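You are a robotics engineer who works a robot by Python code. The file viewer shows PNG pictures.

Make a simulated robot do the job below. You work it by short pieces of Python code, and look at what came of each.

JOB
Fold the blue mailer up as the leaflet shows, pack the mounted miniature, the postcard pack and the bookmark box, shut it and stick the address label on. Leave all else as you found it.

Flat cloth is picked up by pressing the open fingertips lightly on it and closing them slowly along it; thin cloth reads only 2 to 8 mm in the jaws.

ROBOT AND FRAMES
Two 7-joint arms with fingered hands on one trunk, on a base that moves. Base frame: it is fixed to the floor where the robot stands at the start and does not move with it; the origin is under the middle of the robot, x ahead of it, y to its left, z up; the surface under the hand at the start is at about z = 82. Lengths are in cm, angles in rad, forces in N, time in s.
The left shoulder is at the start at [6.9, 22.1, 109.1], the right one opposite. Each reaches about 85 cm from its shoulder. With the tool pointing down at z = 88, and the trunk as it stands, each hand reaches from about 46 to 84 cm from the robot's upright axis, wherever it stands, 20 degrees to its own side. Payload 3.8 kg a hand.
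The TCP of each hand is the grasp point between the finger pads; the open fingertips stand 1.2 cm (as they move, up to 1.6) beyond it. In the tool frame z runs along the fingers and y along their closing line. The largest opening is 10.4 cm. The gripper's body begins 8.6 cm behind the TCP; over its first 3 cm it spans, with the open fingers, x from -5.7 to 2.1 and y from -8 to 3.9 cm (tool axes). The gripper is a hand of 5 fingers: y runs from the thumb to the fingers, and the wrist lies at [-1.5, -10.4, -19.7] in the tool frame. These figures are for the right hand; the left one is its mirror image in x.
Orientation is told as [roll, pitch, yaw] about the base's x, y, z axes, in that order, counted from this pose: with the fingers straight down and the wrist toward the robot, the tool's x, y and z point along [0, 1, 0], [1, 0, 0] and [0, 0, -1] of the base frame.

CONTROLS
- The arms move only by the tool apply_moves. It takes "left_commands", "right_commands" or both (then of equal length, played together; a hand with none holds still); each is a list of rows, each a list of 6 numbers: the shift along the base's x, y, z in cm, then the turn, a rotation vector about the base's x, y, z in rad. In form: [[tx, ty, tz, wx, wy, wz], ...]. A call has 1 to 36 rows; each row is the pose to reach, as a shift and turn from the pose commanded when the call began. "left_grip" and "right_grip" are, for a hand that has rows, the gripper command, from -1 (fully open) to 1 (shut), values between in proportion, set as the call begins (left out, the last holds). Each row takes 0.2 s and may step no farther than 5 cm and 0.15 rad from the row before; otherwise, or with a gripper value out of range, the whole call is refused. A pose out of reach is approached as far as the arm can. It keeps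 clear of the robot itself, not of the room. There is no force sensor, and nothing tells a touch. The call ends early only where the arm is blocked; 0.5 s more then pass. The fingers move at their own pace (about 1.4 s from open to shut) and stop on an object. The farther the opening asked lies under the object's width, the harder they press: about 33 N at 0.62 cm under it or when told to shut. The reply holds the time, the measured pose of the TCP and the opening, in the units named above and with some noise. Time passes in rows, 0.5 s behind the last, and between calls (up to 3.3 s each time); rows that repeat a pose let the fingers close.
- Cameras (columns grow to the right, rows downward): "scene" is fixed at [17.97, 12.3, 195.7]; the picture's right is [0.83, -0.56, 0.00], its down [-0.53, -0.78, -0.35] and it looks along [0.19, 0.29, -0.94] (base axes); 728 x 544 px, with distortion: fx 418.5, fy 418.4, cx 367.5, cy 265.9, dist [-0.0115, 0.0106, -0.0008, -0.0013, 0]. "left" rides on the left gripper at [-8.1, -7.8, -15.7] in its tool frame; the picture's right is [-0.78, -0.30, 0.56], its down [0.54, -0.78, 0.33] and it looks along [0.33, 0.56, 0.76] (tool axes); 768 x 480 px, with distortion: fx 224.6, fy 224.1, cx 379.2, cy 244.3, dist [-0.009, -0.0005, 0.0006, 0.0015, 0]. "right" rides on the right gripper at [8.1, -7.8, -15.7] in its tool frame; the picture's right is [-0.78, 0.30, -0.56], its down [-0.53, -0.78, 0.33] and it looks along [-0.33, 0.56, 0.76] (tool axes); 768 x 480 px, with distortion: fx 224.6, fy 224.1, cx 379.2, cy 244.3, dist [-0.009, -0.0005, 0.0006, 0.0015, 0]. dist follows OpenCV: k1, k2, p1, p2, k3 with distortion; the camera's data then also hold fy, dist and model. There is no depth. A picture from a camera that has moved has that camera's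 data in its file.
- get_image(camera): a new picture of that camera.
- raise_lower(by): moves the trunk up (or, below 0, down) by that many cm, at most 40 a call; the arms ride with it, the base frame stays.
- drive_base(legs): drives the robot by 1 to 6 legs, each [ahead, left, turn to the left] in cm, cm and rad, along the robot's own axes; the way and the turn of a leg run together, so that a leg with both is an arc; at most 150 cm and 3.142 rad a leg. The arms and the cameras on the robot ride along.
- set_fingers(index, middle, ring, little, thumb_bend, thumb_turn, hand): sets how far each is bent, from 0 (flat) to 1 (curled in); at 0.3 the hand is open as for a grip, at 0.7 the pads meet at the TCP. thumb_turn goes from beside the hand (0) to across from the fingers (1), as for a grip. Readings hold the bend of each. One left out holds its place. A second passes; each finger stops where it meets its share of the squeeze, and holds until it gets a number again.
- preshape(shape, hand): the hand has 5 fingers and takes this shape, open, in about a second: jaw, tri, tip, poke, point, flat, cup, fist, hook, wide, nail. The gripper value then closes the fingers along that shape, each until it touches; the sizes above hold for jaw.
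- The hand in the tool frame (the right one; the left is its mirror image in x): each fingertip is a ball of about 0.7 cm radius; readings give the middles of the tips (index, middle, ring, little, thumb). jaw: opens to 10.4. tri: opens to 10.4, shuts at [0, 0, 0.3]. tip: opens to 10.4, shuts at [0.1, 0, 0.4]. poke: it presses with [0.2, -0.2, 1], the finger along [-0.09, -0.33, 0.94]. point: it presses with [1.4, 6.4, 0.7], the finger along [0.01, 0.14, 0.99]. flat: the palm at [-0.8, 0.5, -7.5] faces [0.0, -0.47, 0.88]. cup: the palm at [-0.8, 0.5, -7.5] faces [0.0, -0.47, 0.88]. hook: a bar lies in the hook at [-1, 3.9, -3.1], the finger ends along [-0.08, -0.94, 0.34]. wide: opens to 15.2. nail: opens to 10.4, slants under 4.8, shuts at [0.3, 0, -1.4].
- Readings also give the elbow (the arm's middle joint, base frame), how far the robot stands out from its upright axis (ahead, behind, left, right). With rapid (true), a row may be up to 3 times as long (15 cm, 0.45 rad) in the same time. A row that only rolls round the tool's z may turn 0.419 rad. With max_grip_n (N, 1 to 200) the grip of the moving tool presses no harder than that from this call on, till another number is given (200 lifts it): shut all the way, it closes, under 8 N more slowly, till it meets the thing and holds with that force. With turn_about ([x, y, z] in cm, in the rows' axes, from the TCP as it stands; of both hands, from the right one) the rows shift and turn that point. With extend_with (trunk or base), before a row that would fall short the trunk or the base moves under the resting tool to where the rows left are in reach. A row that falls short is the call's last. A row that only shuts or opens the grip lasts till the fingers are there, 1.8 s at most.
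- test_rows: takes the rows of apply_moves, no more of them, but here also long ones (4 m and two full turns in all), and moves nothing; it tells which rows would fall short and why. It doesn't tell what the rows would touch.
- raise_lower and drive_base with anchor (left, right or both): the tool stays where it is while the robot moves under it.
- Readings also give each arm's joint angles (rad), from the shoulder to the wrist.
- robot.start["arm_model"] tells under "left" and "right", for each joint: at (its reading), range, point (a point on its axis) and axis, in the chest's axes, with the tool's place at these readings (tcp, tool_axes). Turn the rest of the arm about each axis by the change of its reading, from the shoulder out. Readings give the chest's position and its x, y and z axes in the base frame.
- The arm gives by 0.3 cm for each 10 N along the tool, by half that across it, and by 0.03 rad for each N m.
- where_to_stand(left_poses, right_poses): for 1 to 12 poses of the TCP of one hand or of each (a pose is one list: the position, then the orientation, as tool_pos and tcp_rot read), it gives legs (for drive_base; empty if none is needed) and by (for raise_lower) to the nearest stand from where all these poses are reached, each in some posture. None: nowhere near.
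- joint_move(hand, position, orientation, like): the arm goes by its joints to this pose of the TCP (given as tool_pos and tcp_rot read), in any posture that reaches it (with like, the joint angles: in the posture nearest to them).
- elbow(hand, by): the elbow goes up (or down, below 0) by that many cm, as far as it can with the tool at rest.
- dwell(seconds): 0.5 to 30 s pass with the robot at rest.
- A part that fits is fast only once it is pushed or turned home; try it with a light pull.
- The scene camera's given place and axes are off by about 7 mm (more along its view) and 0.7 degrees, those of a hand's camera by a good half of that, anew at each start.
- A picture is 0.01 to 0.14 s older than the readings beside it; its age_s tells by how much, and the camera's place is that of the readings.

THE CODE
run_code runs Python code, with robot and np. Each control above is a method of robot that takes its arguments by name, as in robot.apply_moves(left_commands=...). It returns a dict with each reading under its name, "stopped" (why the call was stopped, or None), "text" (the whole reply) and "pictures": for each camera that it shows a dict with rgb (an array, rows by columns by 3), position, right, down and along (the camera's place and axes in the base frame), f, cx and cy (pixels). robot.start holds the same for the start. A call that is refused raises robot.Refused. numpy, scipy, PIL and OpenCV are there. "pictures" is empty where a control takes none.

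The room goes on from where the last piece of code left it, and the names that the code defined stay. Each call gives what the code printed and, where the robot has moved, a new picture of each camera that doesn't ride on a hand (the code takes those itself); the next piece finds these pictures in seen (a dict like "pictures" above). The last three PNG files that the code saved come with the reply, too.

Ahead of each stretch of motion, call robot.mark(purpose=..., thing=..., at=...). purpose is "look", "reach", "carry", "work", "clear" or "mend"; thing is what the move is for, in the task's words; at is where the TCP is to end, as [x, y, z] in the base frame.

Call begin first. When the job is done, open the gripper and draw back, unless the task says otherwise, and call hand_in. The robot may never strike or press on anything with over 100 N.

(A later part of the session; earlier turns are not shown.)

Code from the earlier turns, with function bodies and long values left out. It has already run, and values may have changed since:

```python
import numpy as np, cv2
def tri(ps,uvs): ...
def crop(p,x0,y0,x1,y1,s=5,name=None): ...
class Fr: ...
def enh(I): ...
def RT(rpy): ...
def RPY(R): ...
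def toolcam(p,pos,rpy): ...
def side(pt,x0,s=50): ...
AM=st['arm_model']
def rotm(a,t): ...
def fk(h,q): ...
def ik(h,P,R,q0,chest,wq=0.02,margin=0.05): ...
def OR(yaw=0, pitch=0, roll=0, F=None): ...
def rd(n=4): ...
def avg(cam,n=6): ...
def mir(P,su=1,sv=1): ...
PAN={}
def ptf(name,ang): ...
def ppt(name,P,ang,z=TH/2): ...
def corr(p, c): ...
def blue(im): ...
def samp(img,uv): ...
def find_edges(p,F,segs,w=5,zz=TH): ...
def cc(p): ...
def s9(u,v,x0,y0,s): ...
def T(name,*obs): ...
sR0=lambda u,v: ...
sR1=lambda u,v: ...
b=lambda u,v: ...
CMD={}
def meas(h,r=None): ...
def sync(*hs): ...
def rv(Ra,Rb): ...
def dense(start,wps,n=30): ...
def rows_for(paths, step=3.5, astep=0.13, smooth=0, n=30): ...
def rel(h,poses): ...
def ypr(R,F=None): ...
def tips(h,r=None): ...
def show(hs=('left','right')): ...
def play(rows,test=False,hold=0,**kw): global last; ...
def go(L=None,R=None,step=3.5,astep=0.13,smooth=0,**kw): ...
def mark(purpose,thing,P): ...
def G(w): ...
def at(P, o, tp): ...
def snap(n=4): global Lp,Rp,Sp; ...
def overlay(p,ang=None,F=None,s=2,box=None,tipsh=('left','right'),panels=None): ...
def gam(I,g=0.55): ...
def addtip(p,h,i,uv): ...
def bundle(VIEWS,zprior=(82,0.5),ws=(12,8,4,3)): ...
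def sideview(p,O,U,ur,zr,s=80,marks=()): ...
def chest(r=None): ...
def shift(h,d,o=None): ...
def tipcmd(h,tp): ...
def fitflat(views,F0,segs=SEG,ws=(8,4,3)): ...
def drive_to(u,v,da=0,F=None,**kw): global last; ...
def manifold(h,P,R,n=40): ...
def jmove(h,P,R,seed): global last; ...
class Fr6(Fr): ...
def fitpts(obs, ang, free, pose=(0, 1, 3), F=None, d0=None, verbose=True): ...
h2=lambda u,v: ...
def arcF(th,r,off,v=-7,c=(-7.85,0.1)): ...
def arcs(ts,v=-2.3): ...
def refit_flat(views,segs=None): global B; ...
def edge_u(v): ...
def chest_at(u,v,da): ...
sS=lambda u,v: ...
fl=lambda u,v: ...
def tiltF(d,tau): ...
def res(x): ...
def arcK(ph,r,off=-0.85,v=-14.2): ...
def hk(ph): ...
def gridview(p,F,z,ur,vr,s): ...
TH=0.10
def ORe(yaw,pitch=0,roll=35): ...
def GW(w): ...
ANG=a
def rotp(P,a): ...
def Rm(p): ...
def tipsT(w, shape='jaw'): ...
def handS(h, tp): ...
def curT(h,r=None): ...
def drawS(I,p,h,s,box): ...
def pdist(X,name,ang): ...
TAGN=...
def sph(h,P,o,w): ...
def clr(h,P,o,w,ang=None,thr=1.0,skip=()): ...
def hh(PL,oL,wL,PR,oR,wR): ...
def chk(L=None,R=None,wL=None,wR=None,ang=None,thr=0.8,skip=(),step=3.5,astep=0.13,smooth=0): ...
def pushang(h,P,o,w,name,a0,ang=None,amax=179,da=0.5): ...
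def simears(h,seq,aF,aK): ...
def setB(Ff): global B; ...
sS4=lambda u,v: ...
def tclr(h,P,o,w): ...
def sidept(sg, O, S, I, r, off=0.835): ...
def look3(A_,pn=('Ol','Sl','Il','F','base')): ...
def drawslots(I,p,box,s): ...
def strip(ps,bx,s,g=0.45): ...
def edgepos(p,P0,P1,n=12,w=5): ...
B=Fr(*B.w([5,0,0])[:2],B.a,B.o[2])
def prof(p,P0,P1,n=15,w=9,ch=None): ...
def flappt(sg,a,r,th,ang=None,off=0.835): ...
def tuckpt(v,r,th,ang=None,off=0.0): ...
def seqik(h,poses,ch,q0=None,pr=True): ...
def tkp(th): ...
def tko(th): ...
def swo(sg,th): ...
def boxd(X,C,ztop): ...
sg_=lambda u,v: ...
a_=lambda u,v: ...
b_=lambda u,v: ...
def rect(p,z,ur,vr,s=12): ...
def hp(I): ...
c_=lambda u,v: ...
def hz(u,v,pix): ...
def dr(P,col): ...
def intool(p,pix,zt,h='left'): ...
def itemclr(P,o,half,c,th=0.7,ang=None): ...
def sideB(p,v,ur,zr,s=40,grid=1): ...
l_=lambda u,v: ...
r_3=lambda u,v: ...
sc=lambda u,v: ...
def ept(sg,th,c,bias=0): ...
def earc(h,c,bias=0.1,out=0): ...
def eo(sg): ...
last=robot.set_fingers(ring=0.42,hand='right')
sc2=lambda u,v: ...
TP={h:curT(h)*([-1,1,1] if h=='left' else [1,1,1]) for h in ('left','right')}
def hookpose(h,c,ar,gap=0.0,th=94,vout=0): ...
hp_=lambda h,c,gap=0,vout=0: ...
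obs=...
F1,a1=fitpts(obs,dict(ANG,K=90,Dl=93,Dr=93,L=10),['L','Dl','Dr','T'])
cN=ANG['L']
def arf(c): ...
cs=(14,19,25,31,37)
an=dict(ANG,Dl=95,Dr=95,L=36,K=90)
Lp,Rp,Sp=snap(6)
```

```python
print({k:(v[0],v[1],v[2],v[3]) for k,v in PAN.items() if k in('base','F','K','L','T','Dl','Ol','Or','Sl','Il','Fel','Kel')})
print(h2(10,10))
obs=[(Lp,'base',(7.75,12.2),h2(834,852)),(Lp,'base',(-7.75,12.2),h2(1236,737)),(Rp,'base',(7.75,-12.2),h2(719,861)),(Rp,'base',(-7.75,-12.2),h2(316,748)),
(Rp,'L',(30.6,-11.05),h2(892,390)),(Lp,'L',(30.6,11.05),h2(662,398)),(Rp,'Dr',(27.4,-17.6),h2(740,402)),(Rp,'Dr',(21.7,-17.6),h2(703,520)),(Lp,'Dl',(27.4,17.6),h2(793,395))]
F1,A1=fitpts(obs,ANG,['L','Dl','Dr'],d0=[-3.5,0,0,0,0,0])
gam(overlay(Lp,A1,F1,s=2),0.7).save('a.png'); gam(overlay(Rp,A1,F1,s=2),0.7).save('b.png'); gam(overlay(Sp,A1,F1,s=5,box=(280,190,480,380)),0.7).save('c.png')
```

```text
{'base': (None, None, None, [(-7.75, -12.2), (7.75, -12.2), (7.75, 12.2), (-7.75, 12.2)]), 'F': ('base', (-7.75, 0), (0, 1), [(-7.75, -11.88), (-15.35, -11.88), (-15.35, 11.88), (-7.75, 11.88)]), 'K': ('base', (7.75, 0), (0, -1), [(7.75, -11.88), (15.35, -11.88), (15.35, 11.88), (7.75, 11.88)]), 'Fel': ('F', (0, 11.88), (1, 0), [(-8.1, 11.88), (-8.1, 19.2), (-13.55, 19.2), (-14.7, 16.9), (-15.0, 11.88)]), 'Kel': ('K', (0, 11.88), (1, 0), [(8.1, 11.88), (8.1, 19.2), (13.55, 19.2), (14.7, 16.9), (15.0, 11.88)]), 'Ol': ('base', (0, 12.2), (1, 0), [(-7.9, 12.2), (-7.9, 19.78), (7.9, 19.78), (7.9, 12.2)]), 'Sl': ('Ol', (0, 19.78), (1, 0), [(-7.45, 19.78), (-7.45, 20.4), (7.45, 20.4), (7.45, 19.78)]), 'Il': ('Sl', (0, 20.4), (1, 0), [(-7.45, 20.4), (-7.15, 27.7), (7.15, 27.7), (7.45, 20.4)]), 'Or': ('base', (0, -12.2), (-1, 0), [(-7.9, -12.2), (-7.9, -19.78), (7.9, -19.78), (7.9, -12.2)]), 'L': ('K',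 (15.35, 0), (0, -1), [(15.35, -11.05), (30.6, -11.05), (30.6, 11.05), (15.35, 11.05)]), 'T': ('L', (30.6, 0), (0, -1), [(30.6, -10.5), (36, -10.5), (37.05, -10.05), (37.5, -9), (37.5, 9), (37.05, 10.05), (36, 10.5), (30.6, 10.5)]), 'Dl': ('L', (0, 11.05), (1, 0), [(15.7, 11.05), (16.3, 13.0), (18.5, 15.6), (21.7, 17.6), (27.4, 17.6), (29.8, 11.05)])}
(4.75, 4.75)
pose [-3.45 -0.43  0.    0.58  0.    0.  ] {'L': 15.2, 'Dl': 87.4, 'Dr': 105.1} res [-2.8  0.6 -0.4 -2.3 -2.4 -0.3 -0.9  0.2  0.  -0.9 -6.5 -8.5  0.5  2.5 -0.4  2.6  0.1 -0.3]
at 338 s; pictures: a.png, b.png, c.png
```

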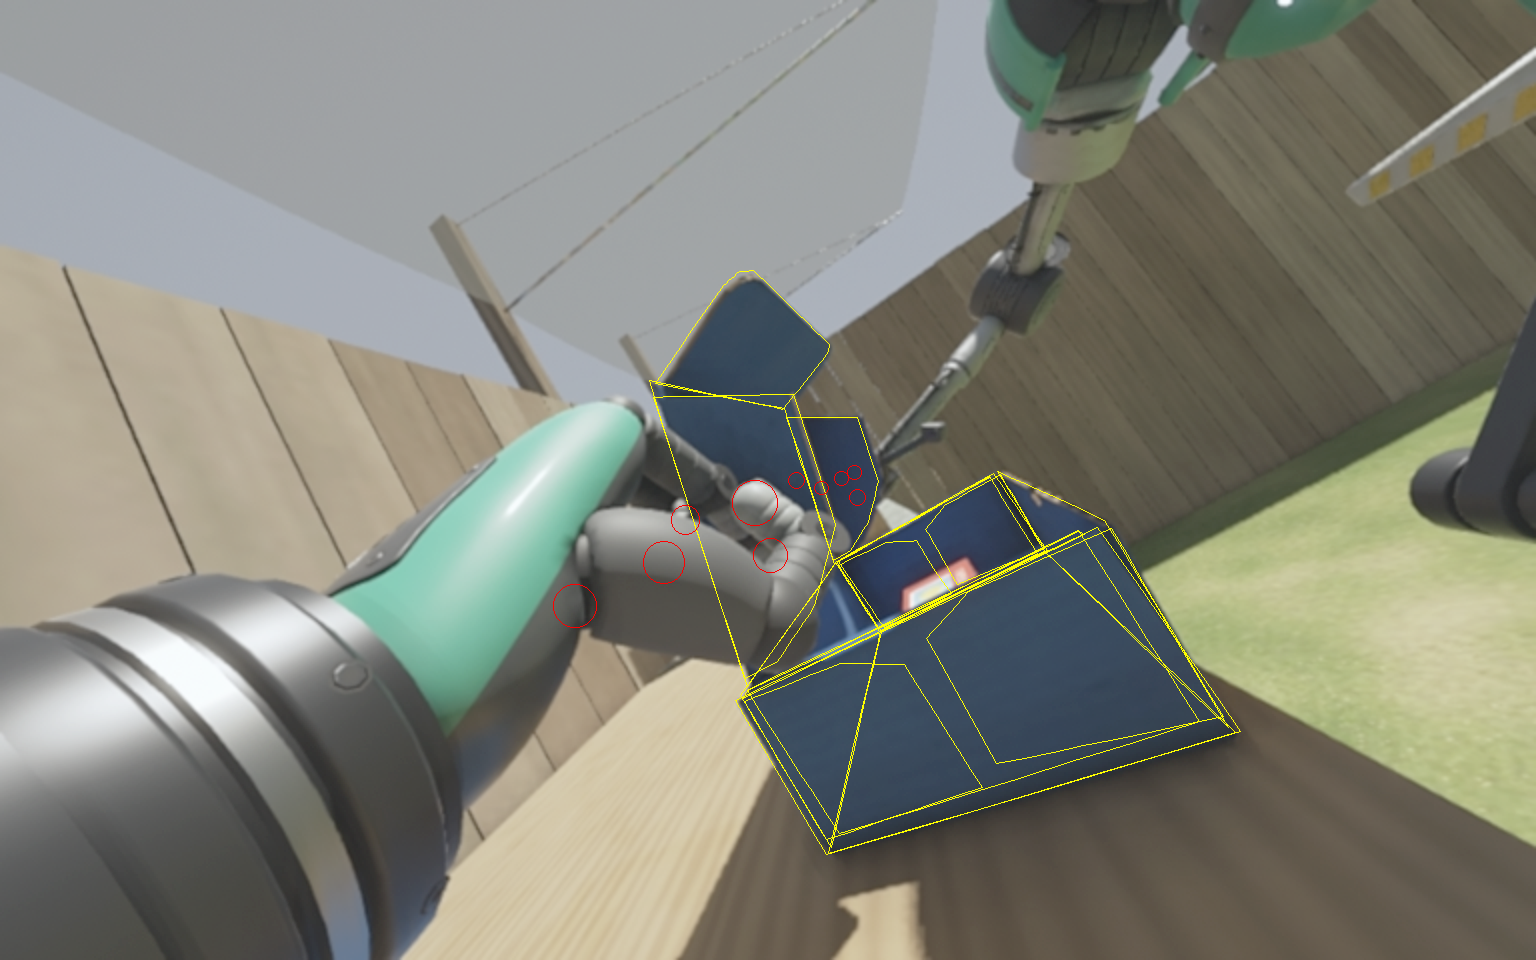

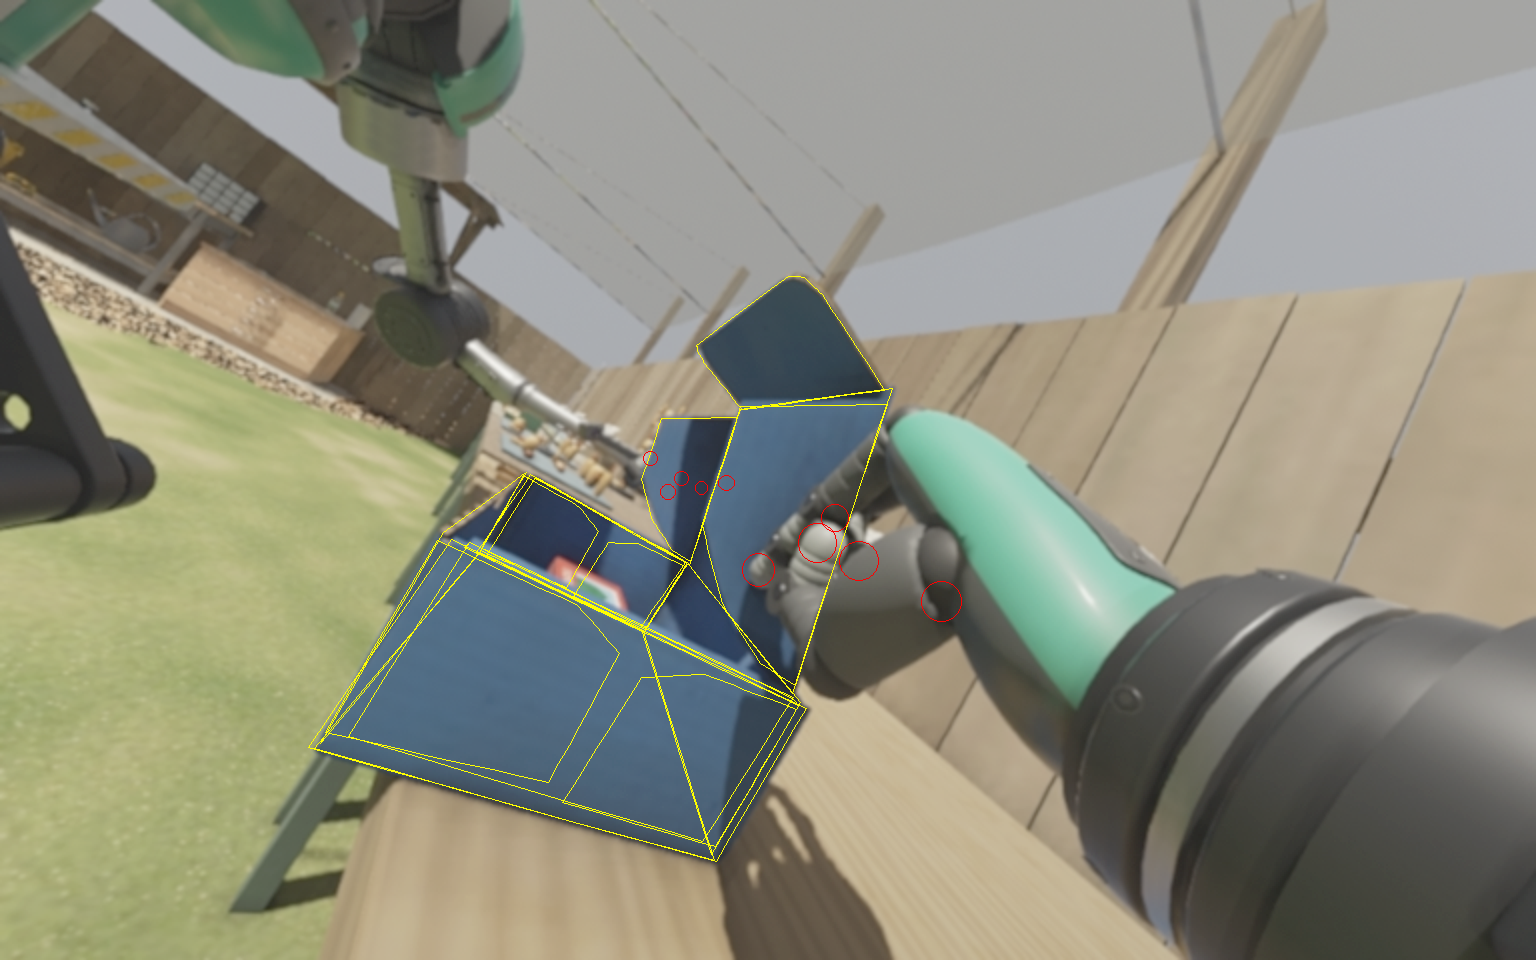

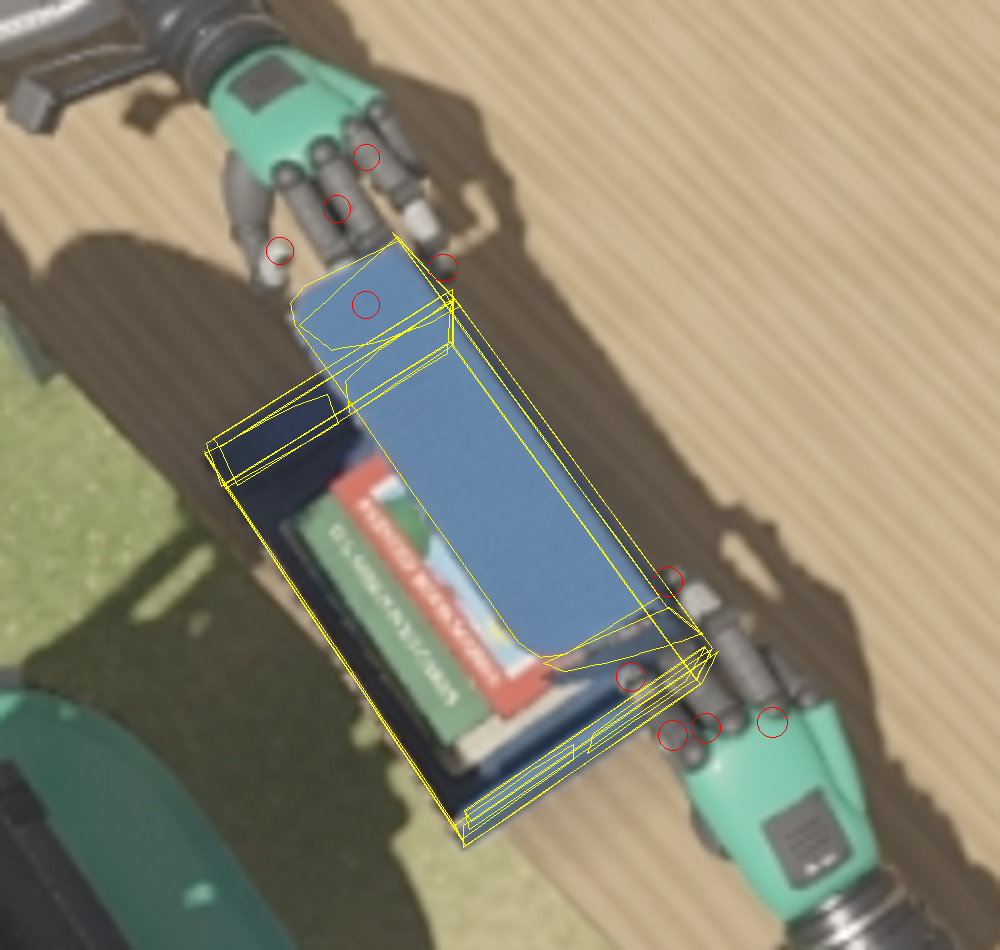

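```python
setB(F1); ANG.update(A1); show()
print([round(edge_u(v),1) for v in (-12,0,12)])
print(TAGN)
```

```text
left: tcp [ 3.2  12.72 12.21] ypr [-88.3  60.2  -0.3] dev [-0.1   0.04  0.03] [-0.003  0.003 -0.001] w 3.78 idx [ 2.56 12.32 12.37] mid [ 3.97 17.01 14.22] thumb [ 0.2  16.64 14.21]
   bend [0.71, 0.93, 0.41, 0.96, 1.0, 0.6] q [0.487, 0.632, -0.44, 1.461, 2.41, -1.311, -1.581] elbow [-28.  41.  15.]
right: tcp [  2.93 -11.29  12.13] ypr [87.6 60.2  0. ] dev [-0.13 -0.15 -0.05] [ 0.003 -0.     0.003] w 2.8 idx [  2.6  -11.31  11.8 ] mid [  3.66 -15.62  14.17] thumb [  2.18 -14.99  13.92]
   bend [0.72, 0.93, 0.41, 0.96, 1.0, 1.0] q [0.689, 1.079, -0.96, 1.546, -0.138, 1.159, 1.183] elbow [-26. -44.  24.]
[-5.4, -7.5, -9.5]
{0: 'idx', 0.5: 'IDXtip', 1: 'mid', 1.5: 'MIDtip', 2: 'ring', 2.5: 'RINGtip', 3: 'lit', 3.5: 'LITtip', 4: 'thumb', 4.5: 'THUMBtip', 5: 'palm', 6: 'wrist', 7: 'cam'}
at 338 s; pictures: none, as the robot has not moved
```

```python
def Rv(d): return B.R@rotm([0,1,0],-np.radians(d))@B.R.T
def tipsH(h,w):
    t=np.array(tipsT(w),float).copy()
    if h=='left': t[:,0]*=-1
    return t
def corner(h,c,Tt=70,rt=3.2,w=8.0,pitch=60,drho=15,th=92,yaw=88,gap=0,vout=0,pr=False):
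    sg=1 if h=='left' else -1; o=Rv(c-drho)@OR(-sg*yaw,pitch,0); Ro=B.R.T@o; t=tipsH(h,w)@Ro.T
    an=dict(ANG,K=90,L=c,T=Tt); P=tuckpt(0,rt,Tt,an,0.835+gap)-t[0]
    Rt,tt=ptf('T',an); hts=-(((P+t[:3]-tt)@Rt)[:,2]-TH/2)-0.835-gap
    P=P-(-Rt[:,2])*hts.min()
    Rl,tl=ptf('L',an); q=(P+t[4]-tl)@Rl; d=q[2]-TH/2
    P[1]+=sg*(11.05+0.835-d*np.tan(np.radians(th-90))+vout)-(P+t[4])[1]
    if pr: print(h,c,'P',np.round(P,1),'finger gaps',np.round(hts-hts.min(),2),'idx v',round((P+t[0])[1],1),'thumb a,r',round(q[0]-15.35,1),round(d,1))
    return P,o
print(tipsT(8.0))
for c in (5,15,25,35,45,55):
    for h in('left','right'):
        P,o=corner(h,c,pr=(h=='left')); print('    ',clr(h,P,o,8.0,dict(ANG,K=90,L=c,T=70,Dl=92,Dr=92),0.8))
du=np.array([6.0,0,0])
for h in('left','right'):
    print(h); seqik(h,[('now',)+shift(h,[0,0,0]),('back',)+shift(h,[7,0,0])]+[(str(c),corner(h,c)[0]+du,corner(h,c)[1]) for c in (5,15,25,35,45,55)],chest())
print(AM['left']['range'],AM['right']['range'])
```

```text
[[ 0.6    4.7    0.323]
 [-1.1    4.7    0.4  ]
 [-2.777  4.8    0.   ]
 [-4.277  4.615 -1.738]
 [ 0.    -4.8    0.223]]
left 5 P [ 3.4  9.5 20.5] finger gaps [0.   0.11 0.54] idx v 6.9 thumb a,r 9.1 4.4
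     ['L:RINGtip 0.55', 'T:IDXtip -0.00', 'Dl:THUMBtip -0.00']
     ['L:RINGtip 0.55', 'T:IDXtip -0.00', 'Dr:THUMBtip -0.00']
left 15 P [ 1.2  9.5 19.6] finger gaps [0.   0.11 0.54] idx v 6.9 thumb a,r 9.1 4.4
     ['L:RINGtip 0.55', 'T:IDXtip 0.00', 'Dl:THUMBtip -0.00']
     ['L:RINGtip 0.55', 'T:IDXtip 0.00', 'Dr:THUMBtip -0.00']
left 25 P [-0.8  9.5 18.3] finger gaps [0.   0.11 0.54] idx v 6.9 thumb a,r 9.1 4.4
     ['L:RINGtip 0.55', 'T:IDXtip 0.00', 'Dl:THUMBtip -0.00']
     ['L:RINGtip 0.55', 'T:IDXtip 0.00', 'Dr:THUMBtip -0.00']
left 35 P [-2.5  9.5 16.6] finger gaps [0.   0.11 0.54] idx v 6.9 thumb a,r 9.1 4.4
     ['L:RINGtip 0.55', 'T:IDXtip -0.00', 'Dl:THUMBtip -0.00']
     ['L:RINGtip 0.55', 'T:IDXtip -0.00', 'Dr:THUMBtip -0.00']
left 45 P [-3.9  9.5 14.7] finger gaps [0.   0.11 0.54] idx v 6.9 thumb a,r 9.1 4.4
     ['L:RINGtip 0.55', 'T:IDXtip 0.00', 'Dl:THUMBtip -0.00']
     ['L:RINGtip 0.55', 'T:IDXtip 0.00', 'Dr:THUMBtip -0.00']
left 55 P [-4.9  9.5 12.6] finger gaps [0.   0.11 0.54] idx v 6.9 thumb a,r 9.1 4.4
     ['Sl:THUMBtip 0.79', 'L:RINGtip 0.55', 'T:IDXtip -0.00', 'Dl:THUMBtip -0.00']
     ['Sr:THUMBtip 0.79', 'L:RINGtip 0.55', 'T:IDXtip -0.00', 'Dr:THUMBtip -0.00']
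left
  now        e 0.0 q [ 0.41  0.38 -0.13  1.45  2.09 -1.5  -1.43] elbow [-29.  35.  11.]
  back       e 0.0 q [ 0.69  0.3  -0.18  1.06  2.04 -1.58 -1.52] elbow [-22.  33.  14.]
  5          e 0.0 q [ 0.67  0.3  -0.18  1.35  2.02 -1.42 -1.1 ] elbow [-22.  33.  14.]
  15         e 0.0 q [ 0.58  0.3  -0.15  1.46  2.01 -1.44 -1.26] elbow [-24.  33.  13.]
  25         e 0.0 q [ 0.49  0.3  -0.12  1.54  2.01 -1.46 -1.43] elbow [-26.  33.  11.]
  35         e 0.0 q [ 0.41  0.31 -0.1   1.6   2.02 -1.48 -1.62] elbow [-28.  33.  10.]
  45         e 0.0 q [ 0.34  0.32 -0.1   1.63  2.02 -1.5  -1.84] elbow [-30.  33.  10.]
  55         e 0.0 q [ 0.29  0.32 -0.09  1.64  2.02 -1.53 -2.06] elbow [-32.  33.   9.]
right
  now        e 0.0 q [ 0.69  1.07 -0.96  1.55 -0.14  1.15  1.19] elbow [-26. -44.  24.]
  back       e 0.0 q [ 0.88  0.86 -1.    1.2  -0.23  1.28  1.27] elbow [-20. -40.  22.]
  5          e 0.0 q [ 0.98  0.97 -1.01  1.42 -0.19  1.13  1.59] elbow [-21. -42.  25.]
  15         e 0.0 q [ 0.9   1.02 -0.97  1.52 -0.18  1.12  1.38] elbow [-23. -43.  25.]
  25         e 0.0 q [ 0.81  1.07 -0.93  1.6  -0.17  1.11  1.17] elbow [-24. -44.  25.]
  35         e 0.0 q [ 0.72  1.1  -0.9   1.65 -0.17  1.12  0.96] elbow [-26. -45.  25.]
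  45         e 0.0 q [ 0.64  1.11 -0.87  1.68 -0.19  1.14  0.74] elbow [-27. -45.  24.]
  55         e 0.0 q [ 0.57  1.11 -0.86  1.68 -0.21  1.16  0.52] elbow [-27. -45.  23.]
[[-1.15192, 2.96706], [-0.40143, 2.56563], [-2.56563, 2.56563], [0.03491, 2.51327], [-2.86234, 2.86234], [-2.00713, 2.00713], [-3.00197, 3.00197]] [[-1.15192, 2.96706], [-0.40143, 2.56563], [-2.56563, 2.56563], [0.03491, 2.51327], [-2.86234, 2.86234], [-2.00713, 2.00713], [-3.00197, 3.00197]]
at 338 s; pictures: none, as the robot has not moved
```

```python
mark('mend','blue mailer',shift('left',[7.5,0,0])[0])
r=go(L=[shift('left',[7.5,-0.1,0.1])],R=[shift('right',[7.5,0.1,0.1])],step=1.3)
show()
Lp,Rp,Sp=snap(4)
F1=Fr6(B,[6.5,0,0,0,0,0]); A1=dict(ANG,L=5)
gam(overlay(Lp,A1,F1,s=2),0.7).save('a.png'); gam(overlay(Rp,A1,F1,s=2),0.7).save('b.png'); gam(overlay(Sp,A1,F1,s=5,box=(290,170,490,360)),0.7).save('c.png')
```

```text
["left joints allow a turn about the tool's z of: [0.873, -1.222]", "right joints allow a turn about the tool's z of: [1.396, -4.538]"]
left: tcp [10.74 12.57 12.11] ypr [-88.3  60.2  -0.5] dev [-0.05 -0.02 -0.17] [-0.004  0.004 -0.003] w 4.07 idx [10.45 11.72 12.94] mid [11.52 16.85 14.11] thumb [ 7.75 16.49 14.11]
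   bend [0.68, 0.93, 0.42, 0.96, 1.0, 0.6] q [0.775, 0.471, -0.527, 1.04, 2.372, -1.442, -1.628] elbow [-21.  37.  17.]
right: tcp [ 10.47 -11.13  12.26] ypr [87.2 59.9  0.3] dev [-0.09 -0.09 -0.02] [-0.001  0.003  0.   ] w 2.7 idx [ 10.15 -11.26  11.73] mid [ 11.19 -15.46  14.31] thumb [  9.67 -14.83  13.96]
   bend [0.73, 0.93, 0.42, 0.96, 1.0, 1.0] q [0.883, 0.85, -0.993, 1.182, -0.232, 1.286, 1.281] elbow [-20. -40.  22.]
at 341 s; pictures: scene, a.png, b.png, c.png
```

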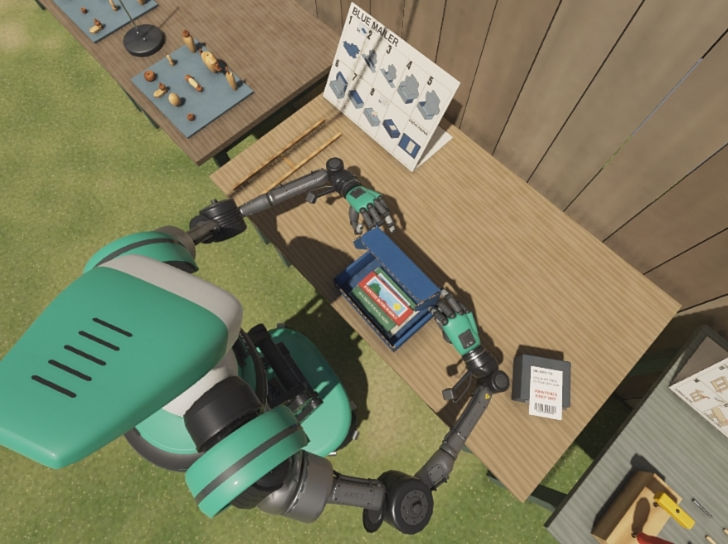

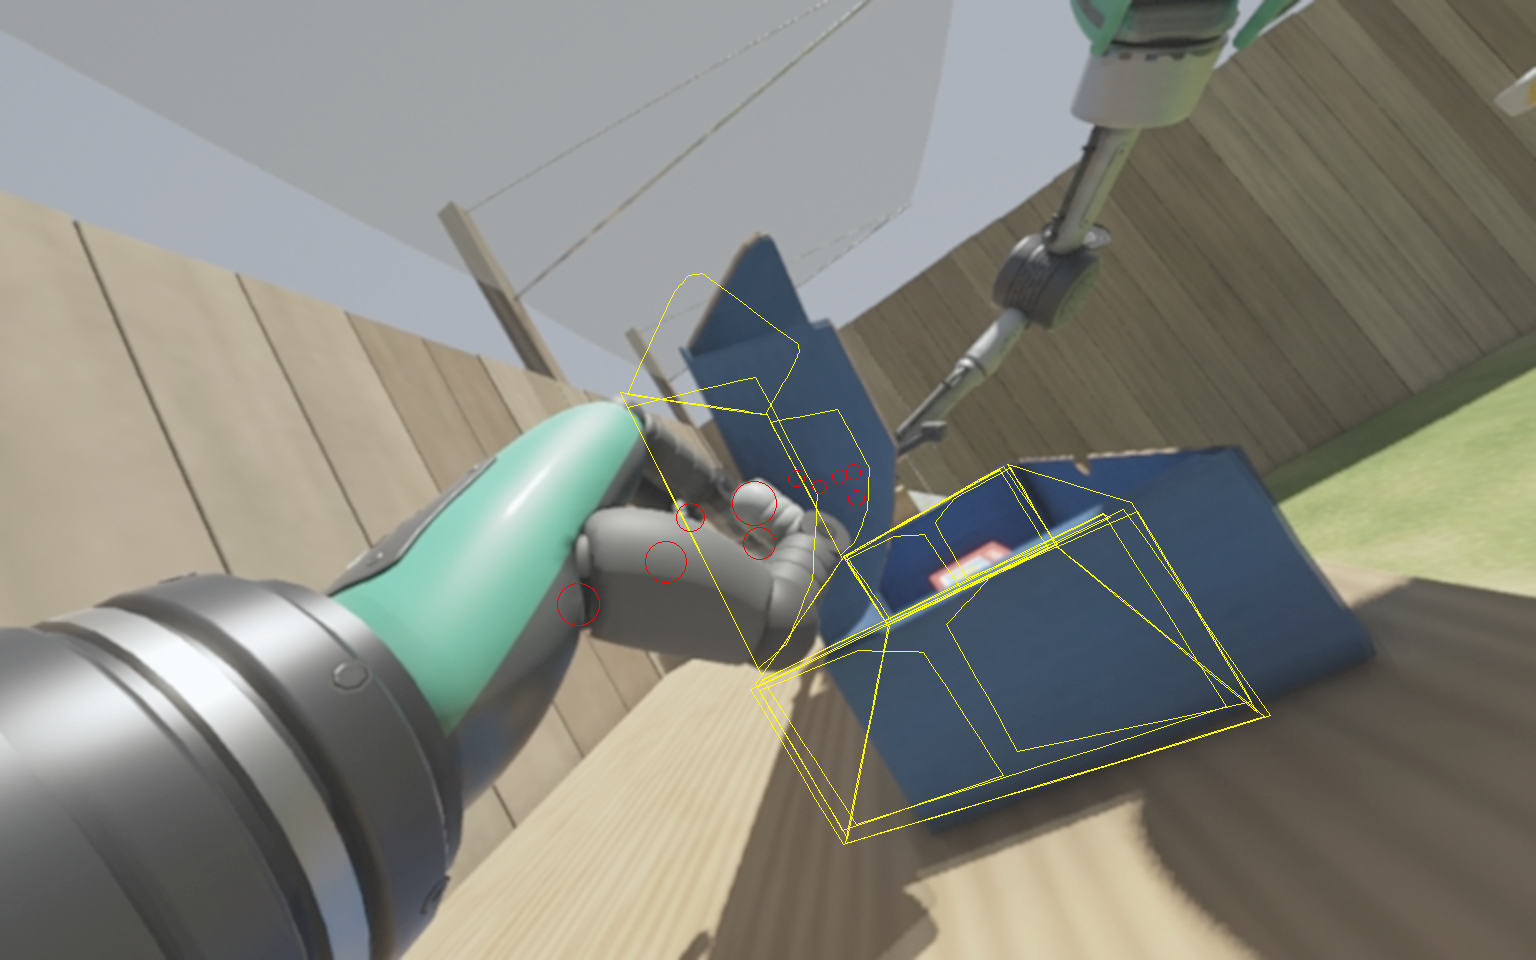

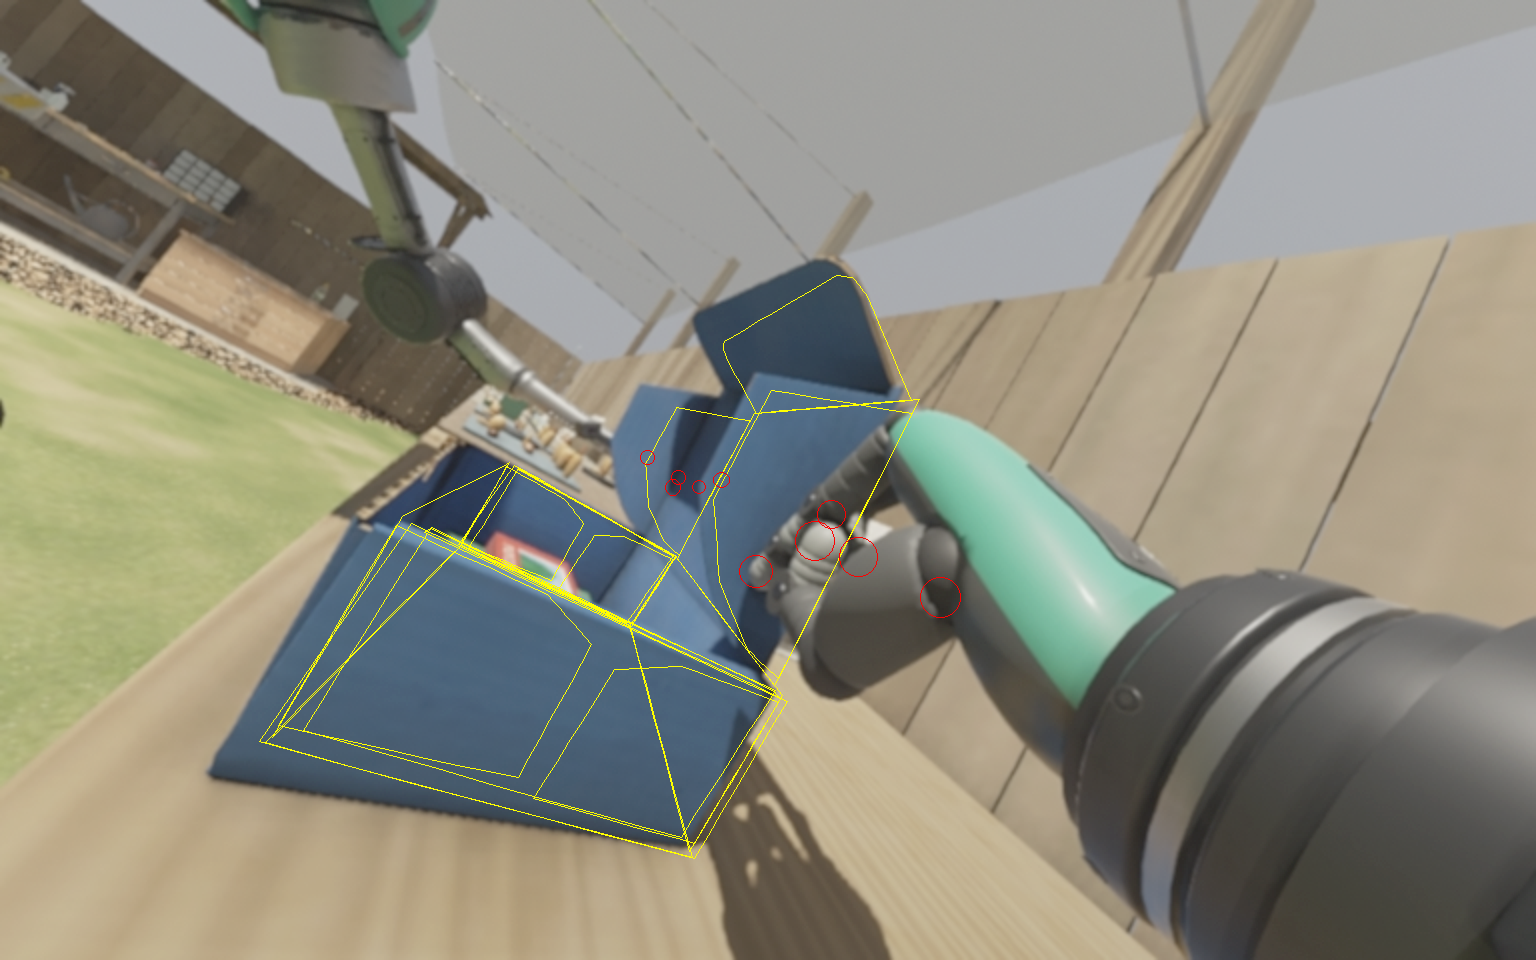

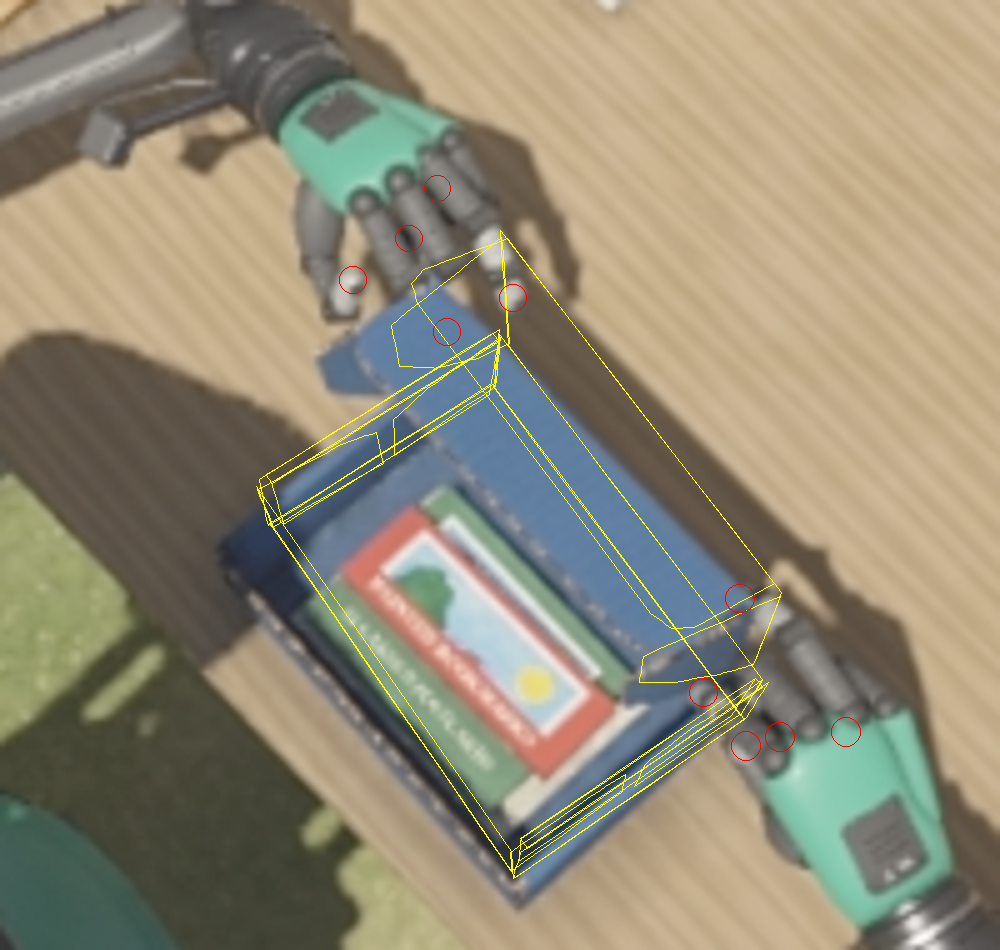

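```python
obs=[(Lp,'base',(7.75,12.2),h2(932,832)),(Lp,'base',(-7.75,12.2),h2(1376,655)),(Rp,'base',(7.75,-12.2),h2(692,848)),(Rp,'base',(-7.75,-12.2),h2(208,774)),
(Rp,'L',(30.6,-11.05),h2(905,385)),(Lp,'L',(30.6,11.05),h2(682,348)),(Rp,'Dr',(27.4,-17.6),h2(756,373)),(Lp,'Dl',(27.4,17.6),h2(829,319)),(Rp,'Dl',(27.4,17.6),h2(640,384)),(Rp,'T',(37.3,9.8),h2(694,318)),(Lp,'T',(37.3,9.8),h2(762,233)),(Rp,'T',(37.3,-9.8),h2(826,257))]
F1,A1=fitpts(obs,ANG,['L','Dl','Dr','T'],d0=[4,0,0,10,0,0])
gam(overlay(Lp,A1,F1,s=2),0.7).save('a.png'); gam(overlay(Rp,A1,F1,s=2),0.7).save('b.png'); gam(overlay(Sp,A1,F1,s=5,box=(290,170,490,360)),0.7).save('c.png')
```

```text
pose [ 4.33 -0.56  0.    7.36  0.    0.  ] {'L': 5.7, 'Dl': 79.4, 'Dr': 102.9, 'T': 63.3} res [-3.4 -2.7 -7.6 -4.5 -7.6 -2.5 -0.4 -1.5 -1.9  1.2 -4.1 -2.5  0.4  0.9 -0.4  0.3 -0.6 -1.  -4.   0.4  0.8 -2.8  1.7  0.6]
at 341 s; pictures: a.png, b.png, c.png
```

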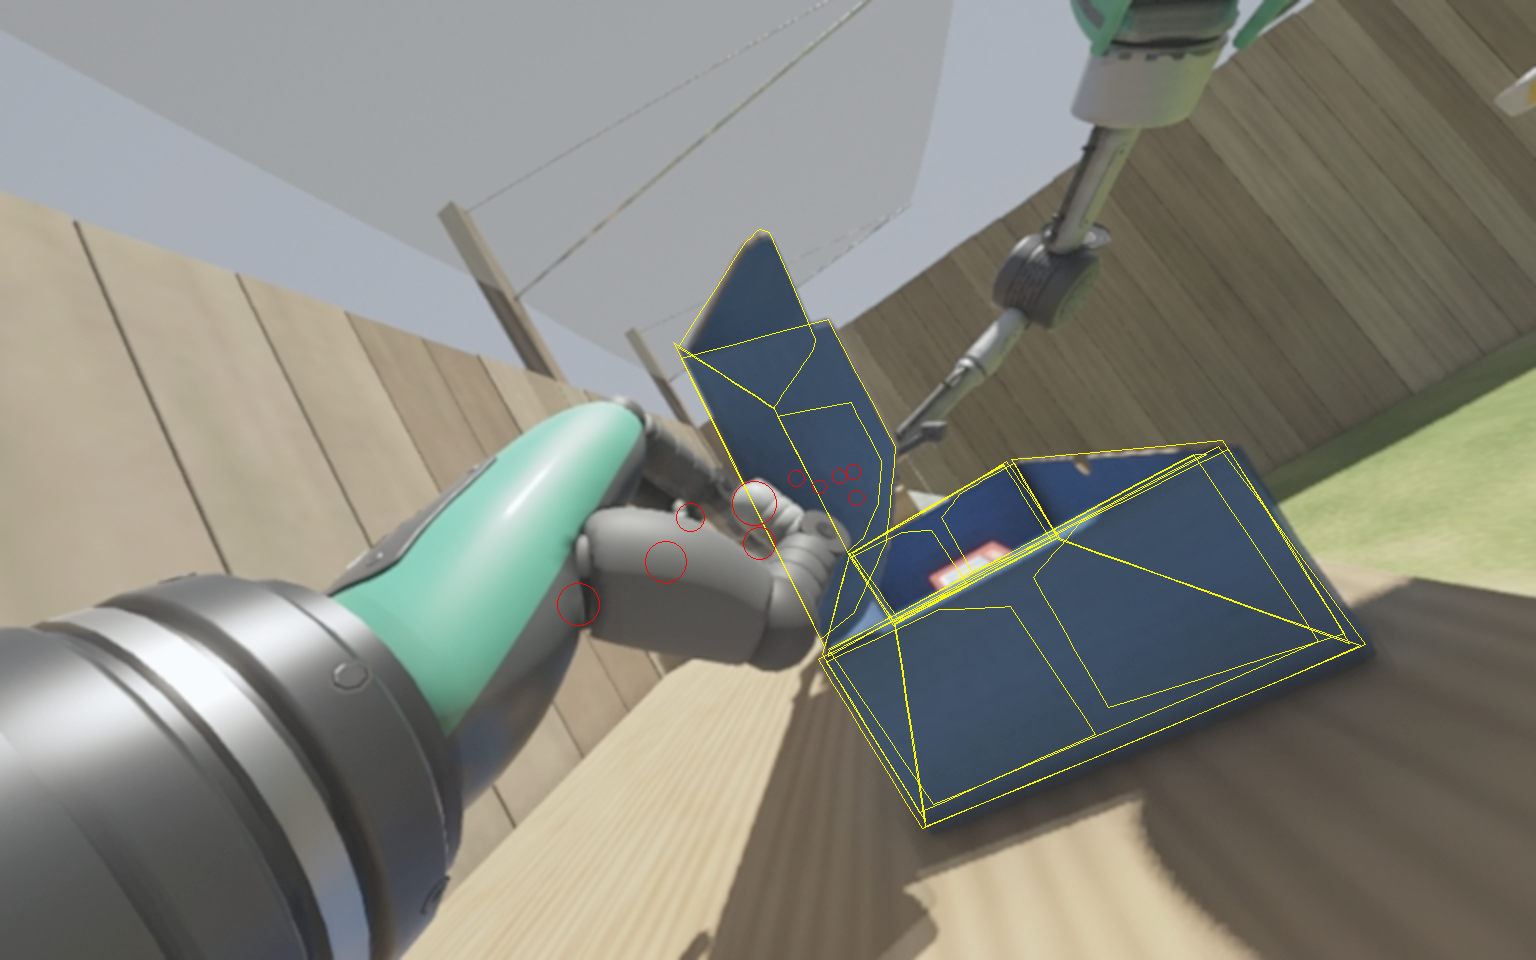

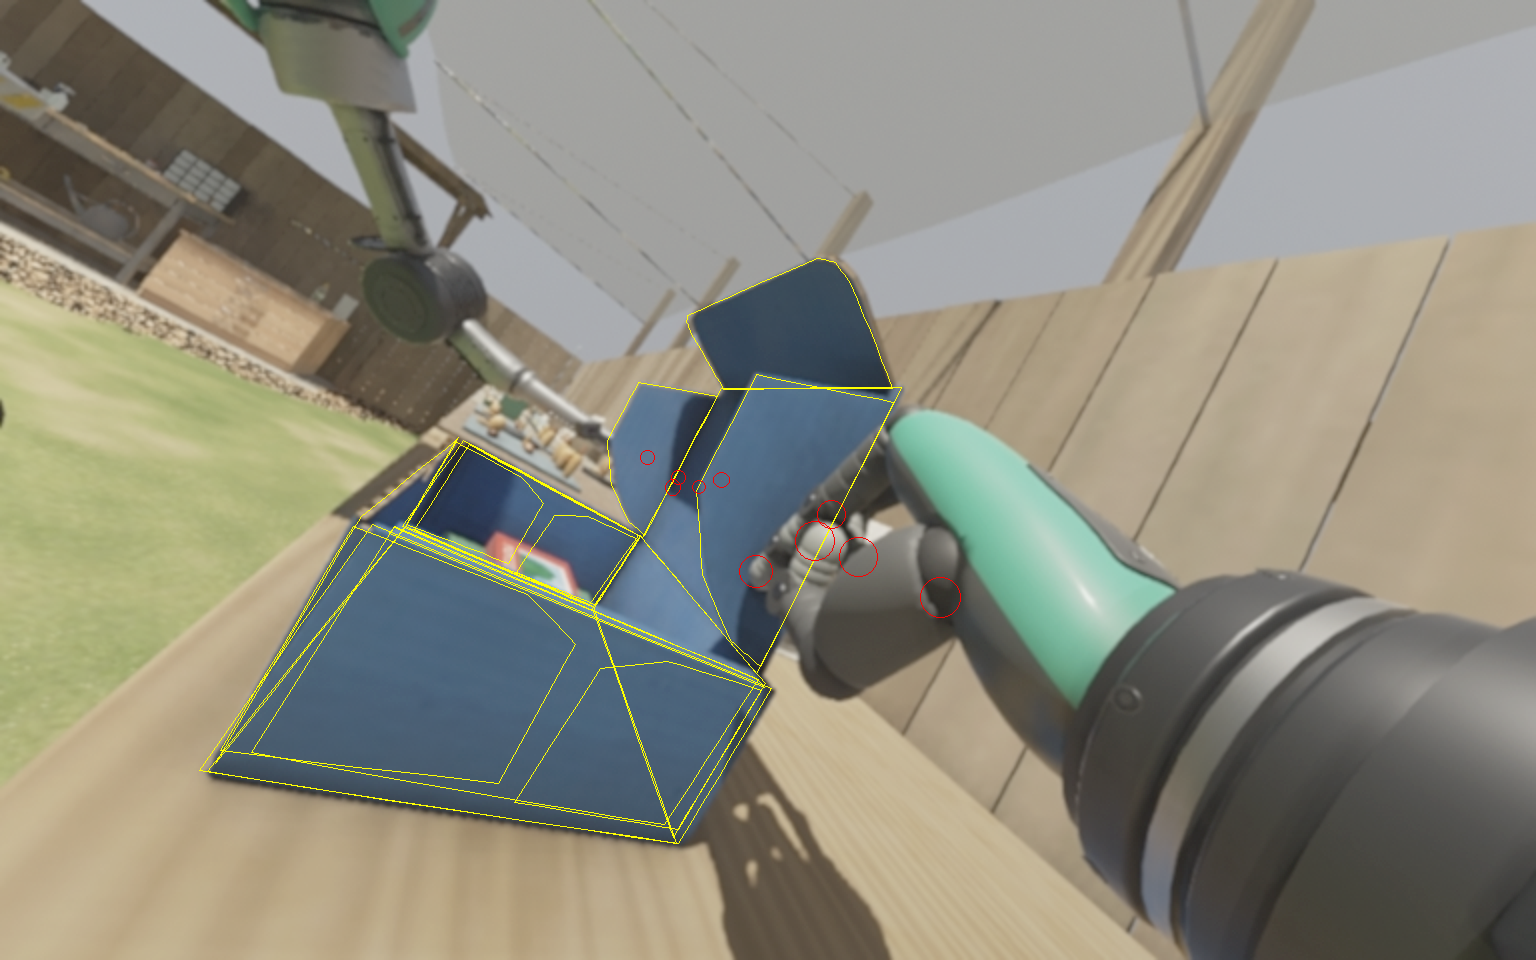

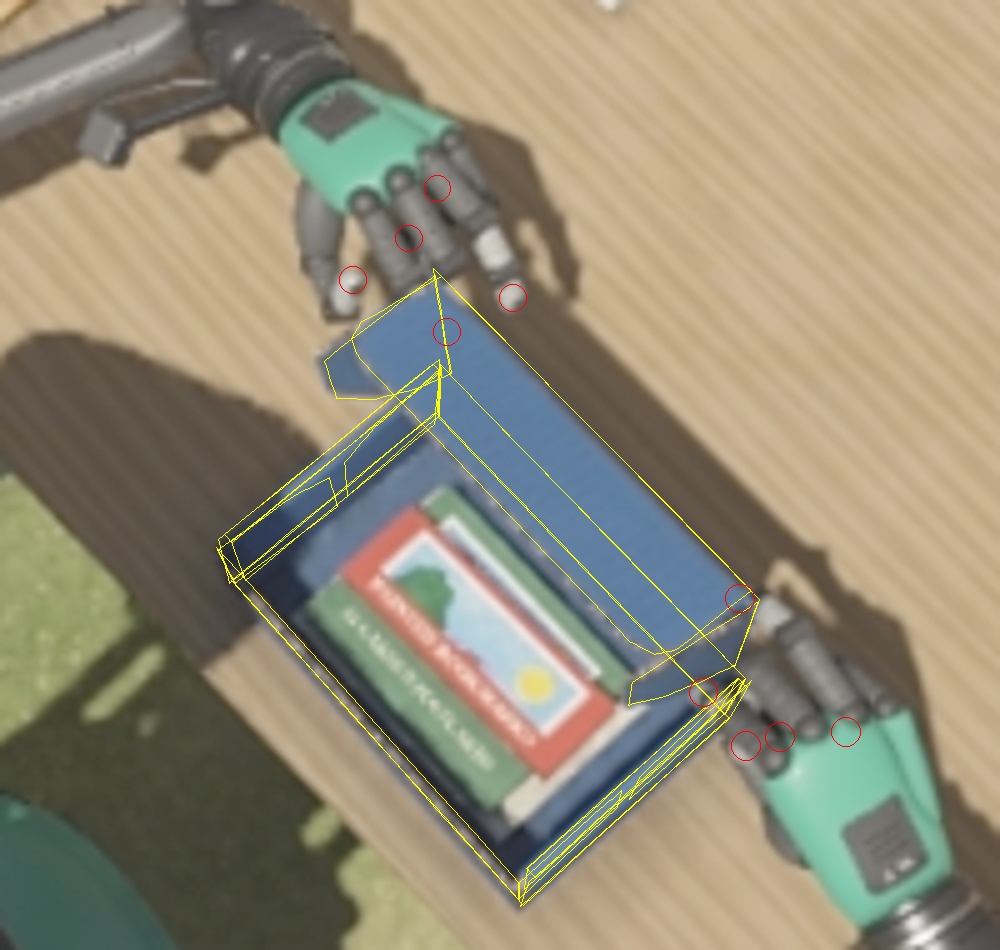

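```python
setB(F1); ANG.update(A1); show(); print([round(edge_u(v),1) for v in (-12,0,12)], B.l([*last['robot x, y, heading'][:2],0]))
print(np.round(B.l(tips('left')),1),np.round(B.l(tips('right')),1))
def pre(h,out=5,up=3.5):
    sg=1 if h=='left' else -1; P,o=corner(h,6,Tt=62); return P+np.array([0,sg*out,up]),o
Lw=[shift('left',[0.1,0.3,0]),shift('left',[0.8,4,2]),pre('left')]
Rw=[shift('right',[0.5,-2.8,0.3]),shift('right',[0.8,-5.5,2.5]),pre('right')]
chk(Lw,Rw,ang=dict(ANG,Dl=70,Dr=76,L=4),step=3,smooth=6)
for h in('left','right'):
    for w in (0.5,4,10.4): print(h,w,clr(h,*pre(h),w,dict(ANG,Dl=70,Dr=76,L=4),2.5))
    P,o=pre(h); seqik(h,[('now',)+shift(h,[0,0,0]),('pre',P,o)]+[(str(c),)+corner(h,c) for c in (5,25,45)],chest())
```

```text
left: tcp [ 8.03 12.19 12.11] ypr [-95.7  60.2  -0.5] dev [-0.06 -0.01 -0.17] [-0.003  0.005 -0.003] w 4.07 idx [ 7.64 11.39 12.94] mid [ 9.36 16.34 14.11] thumb [ 5.58 16.47 14.11]
   bend [0.68, 0.93, 0.42, 0.96, 1.0, 0.6] q [0.775, 0.471, -0.527, 1.04, 2.372, -1.442, -1.628] elbow [-20.  40.  17.]
right: tcp [  4.73 -11.28  12.26] ypr [79.8 59.9  0.3] dev [-0.1  -0.08 -0.02] [-0.001  0.003  0.   ] w 2.7 idx [  4.4  -11.37  11.73] mid [  4.89 -15.66  14.31] thumb [  3.46 -14.84  13.96]
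   bend [0.73, 0.93, 0.42, 0.96, 1.0, 1.0] q [0.883, 0.85, -0.993, 1.182, -0.232, 1.286, 1.281] elbow [-29. -36.  22.]
[-11.0, -11.5, -12.0] [-45.588   8.319 -82.11 ]
[[ 7.6 11.4 12.9]
 [ 9.4 16.3 14.1]
 [10.5  9.6 15.8]
 [12.3 17.4 14.4]
 [ 5.6 16.5 14.1]] [[  4.4 -11.4  11.7]
 [  4.9 -15.7  14.3]
 [  7.8  -9.6  16.1]
 [  7.3 -17.6  14.6]
 [  3.5 -14.8  14. ]]
 0 L[ 8.2 12.5 12.3]  ['L:IDXtip -0.04', 'Dl:IDXtip -0.04']  R[  5.3 -13.7  12.6]  ['L:RINGtip 0.71', 'Dr:RINGtip 0.71']   
 1 L[ 8.6 14.7 13.5]  []  R[  5.5 -15.6  13.9]  []   
 2 L[ 8.3 16.  15.3]  []  R[  5.4 -16.4  15.8]  []   
 3 L[ 7.1 15.7 17.6]  []  R[  4.9 -16.   17.9]  []   
 4 L[ 5.9 15.3 19.8]  []  R[  4.4 -15.5  20.1]  []   
 5 L[ 4.6 14.9 22.1]  []  R[  3.9 -15.   22.2]  []   
 6 L[ 3.4 14.5 24.3]  []  R[  3.4 -14.5  24.3]  []   
left [ 0.49  0.4  -0.01  1.68  2.   -1.34 -0.94]
right [ 1.13  0.96 -1.05  1.24 -0.18  1.4   1.66]
left 0.5 ['T:IDXtip 2.41']
left 4 ['T:IDXtip 2.30']
left 10.4 []
  now        e 0.0 q [ 0.7   0.3  -0.19  1.05  2.05 -1.57 -1.53] elbow [-21.  36.  14.]
  pre        e 0.0 q [ 0.49  0.4  -0.01  1.68  2.   -1.34 -0.94] elbow [-26.  40.  12.]
  5          e 0.0 q [ 0.46  0.31 -0.1   1.65  1.92 -1.28 -1.01] elbow [-27.  37.  11.]
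  25         e 0.0 q [ 0.29  0.29 -0.05  1.81  1.92 -1.32 -1.37] elbow [-31.  37.   9.]
  45         e 0.0 q [ 0.14  0.29 -0.04  1.88  1.94 -1.36 -1.8 ] elbow [-35.  38.   8.]
right 0.5 ['T:IDXtip 2.41']
right 4 ['T:IDXtip 2.30']
right 10.4 []
  now        e 0.0 q [ 0.88  0.85 -0.99  1.18 -0.23  1.28  1.28] elbow [-29. -36.  22.]
  pre        e 0.0 q [ 1.13  0.96 -1.05  1.24 -0.18  1.4   1.66] elbow [-29. -38.  28.]
  5          e 0.0 q [ 1.07  0.91 -1.09  1.3  -0.19  1.29  1.6 ] elbow [-28. -37.  26.]
  25         e 0.0 q [ 0.91  1.02 -1.02  1.49 -0.18  1.28  1.2 ] elbow [-32. -39.  25.]
  45         e 0.0 q [ 0.76  1.08 -0.97  1.58 -0.2   1.31  0.77] elbow [-35. -40.  24.]
at 341 s; pictures: none, as the robot has not moved
```

```python
mark('reach','lid of the blue mailer',pre('left')[0])
r=go(Lw,Rw,step=3,smooth=6)
last=robot.preshape(shape='jaw',hand='left'); last=robot.preshape(shape='jaw',hand='right')
show()
Lp,Rp,Sp=snap(4)
A1=dict(ANG,L=5,Dl=72,Dr=77,T=62)
gam(overlay(Lp,A1,s=2),0.7).save('a.png'); gam(overlay(Rp,A1,s=2),0.7).save('b.png'); gam(overlay(Sp,A1,s=5,box=(290,170,490,360)),0.7).save('c.png')
```

```text
["left joints allow a turn about the tool's z of: [2.094, -0.873]", "right joints allow a turn about the tool's z of: [1.222, -0.698]"]
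left: tcp [ 3.32 14.51 24.27] ypr [-73.3  58.3 -17.2] dev [-0.08 -0.03 -0.08] [ 0.004 -0.    -0.002] w 10.18 idx [ 3.45 11.29 29.13] mid [ 5.29 11.29 28.9 ] thumb [ 2.36 17.35 19.13]
   bend [0.31, 0.3, 0.3, 0.31, 0.3, 0.97] q [0.581, 0.771, -0.374, 1.677, 2.435, -1.07, -1.168] elbow [-26.  48.  18.]
right: tcp [  3.42 -14.67  24.08] ypr [73.2 58.4 17.3] dev [ 0.03 -0.14 -0.27] [-0.001 -0.001  0.002] w 9.66 idx [  3.68 -11.48  28.75] mid [  5.32 -11.55  28.25] thumb [  2.57 -17.2   19.05]
   bend [0.32, 0.34, 0.32, 0.41, 0.33, 0.97] q [1.091, 0.942, -0.986, 1.229, -0.223, 1.415, 1.682] elbow [-28. -38.  27.]
at 345 s; pictures: scene, a.png, b.png, c.png
```

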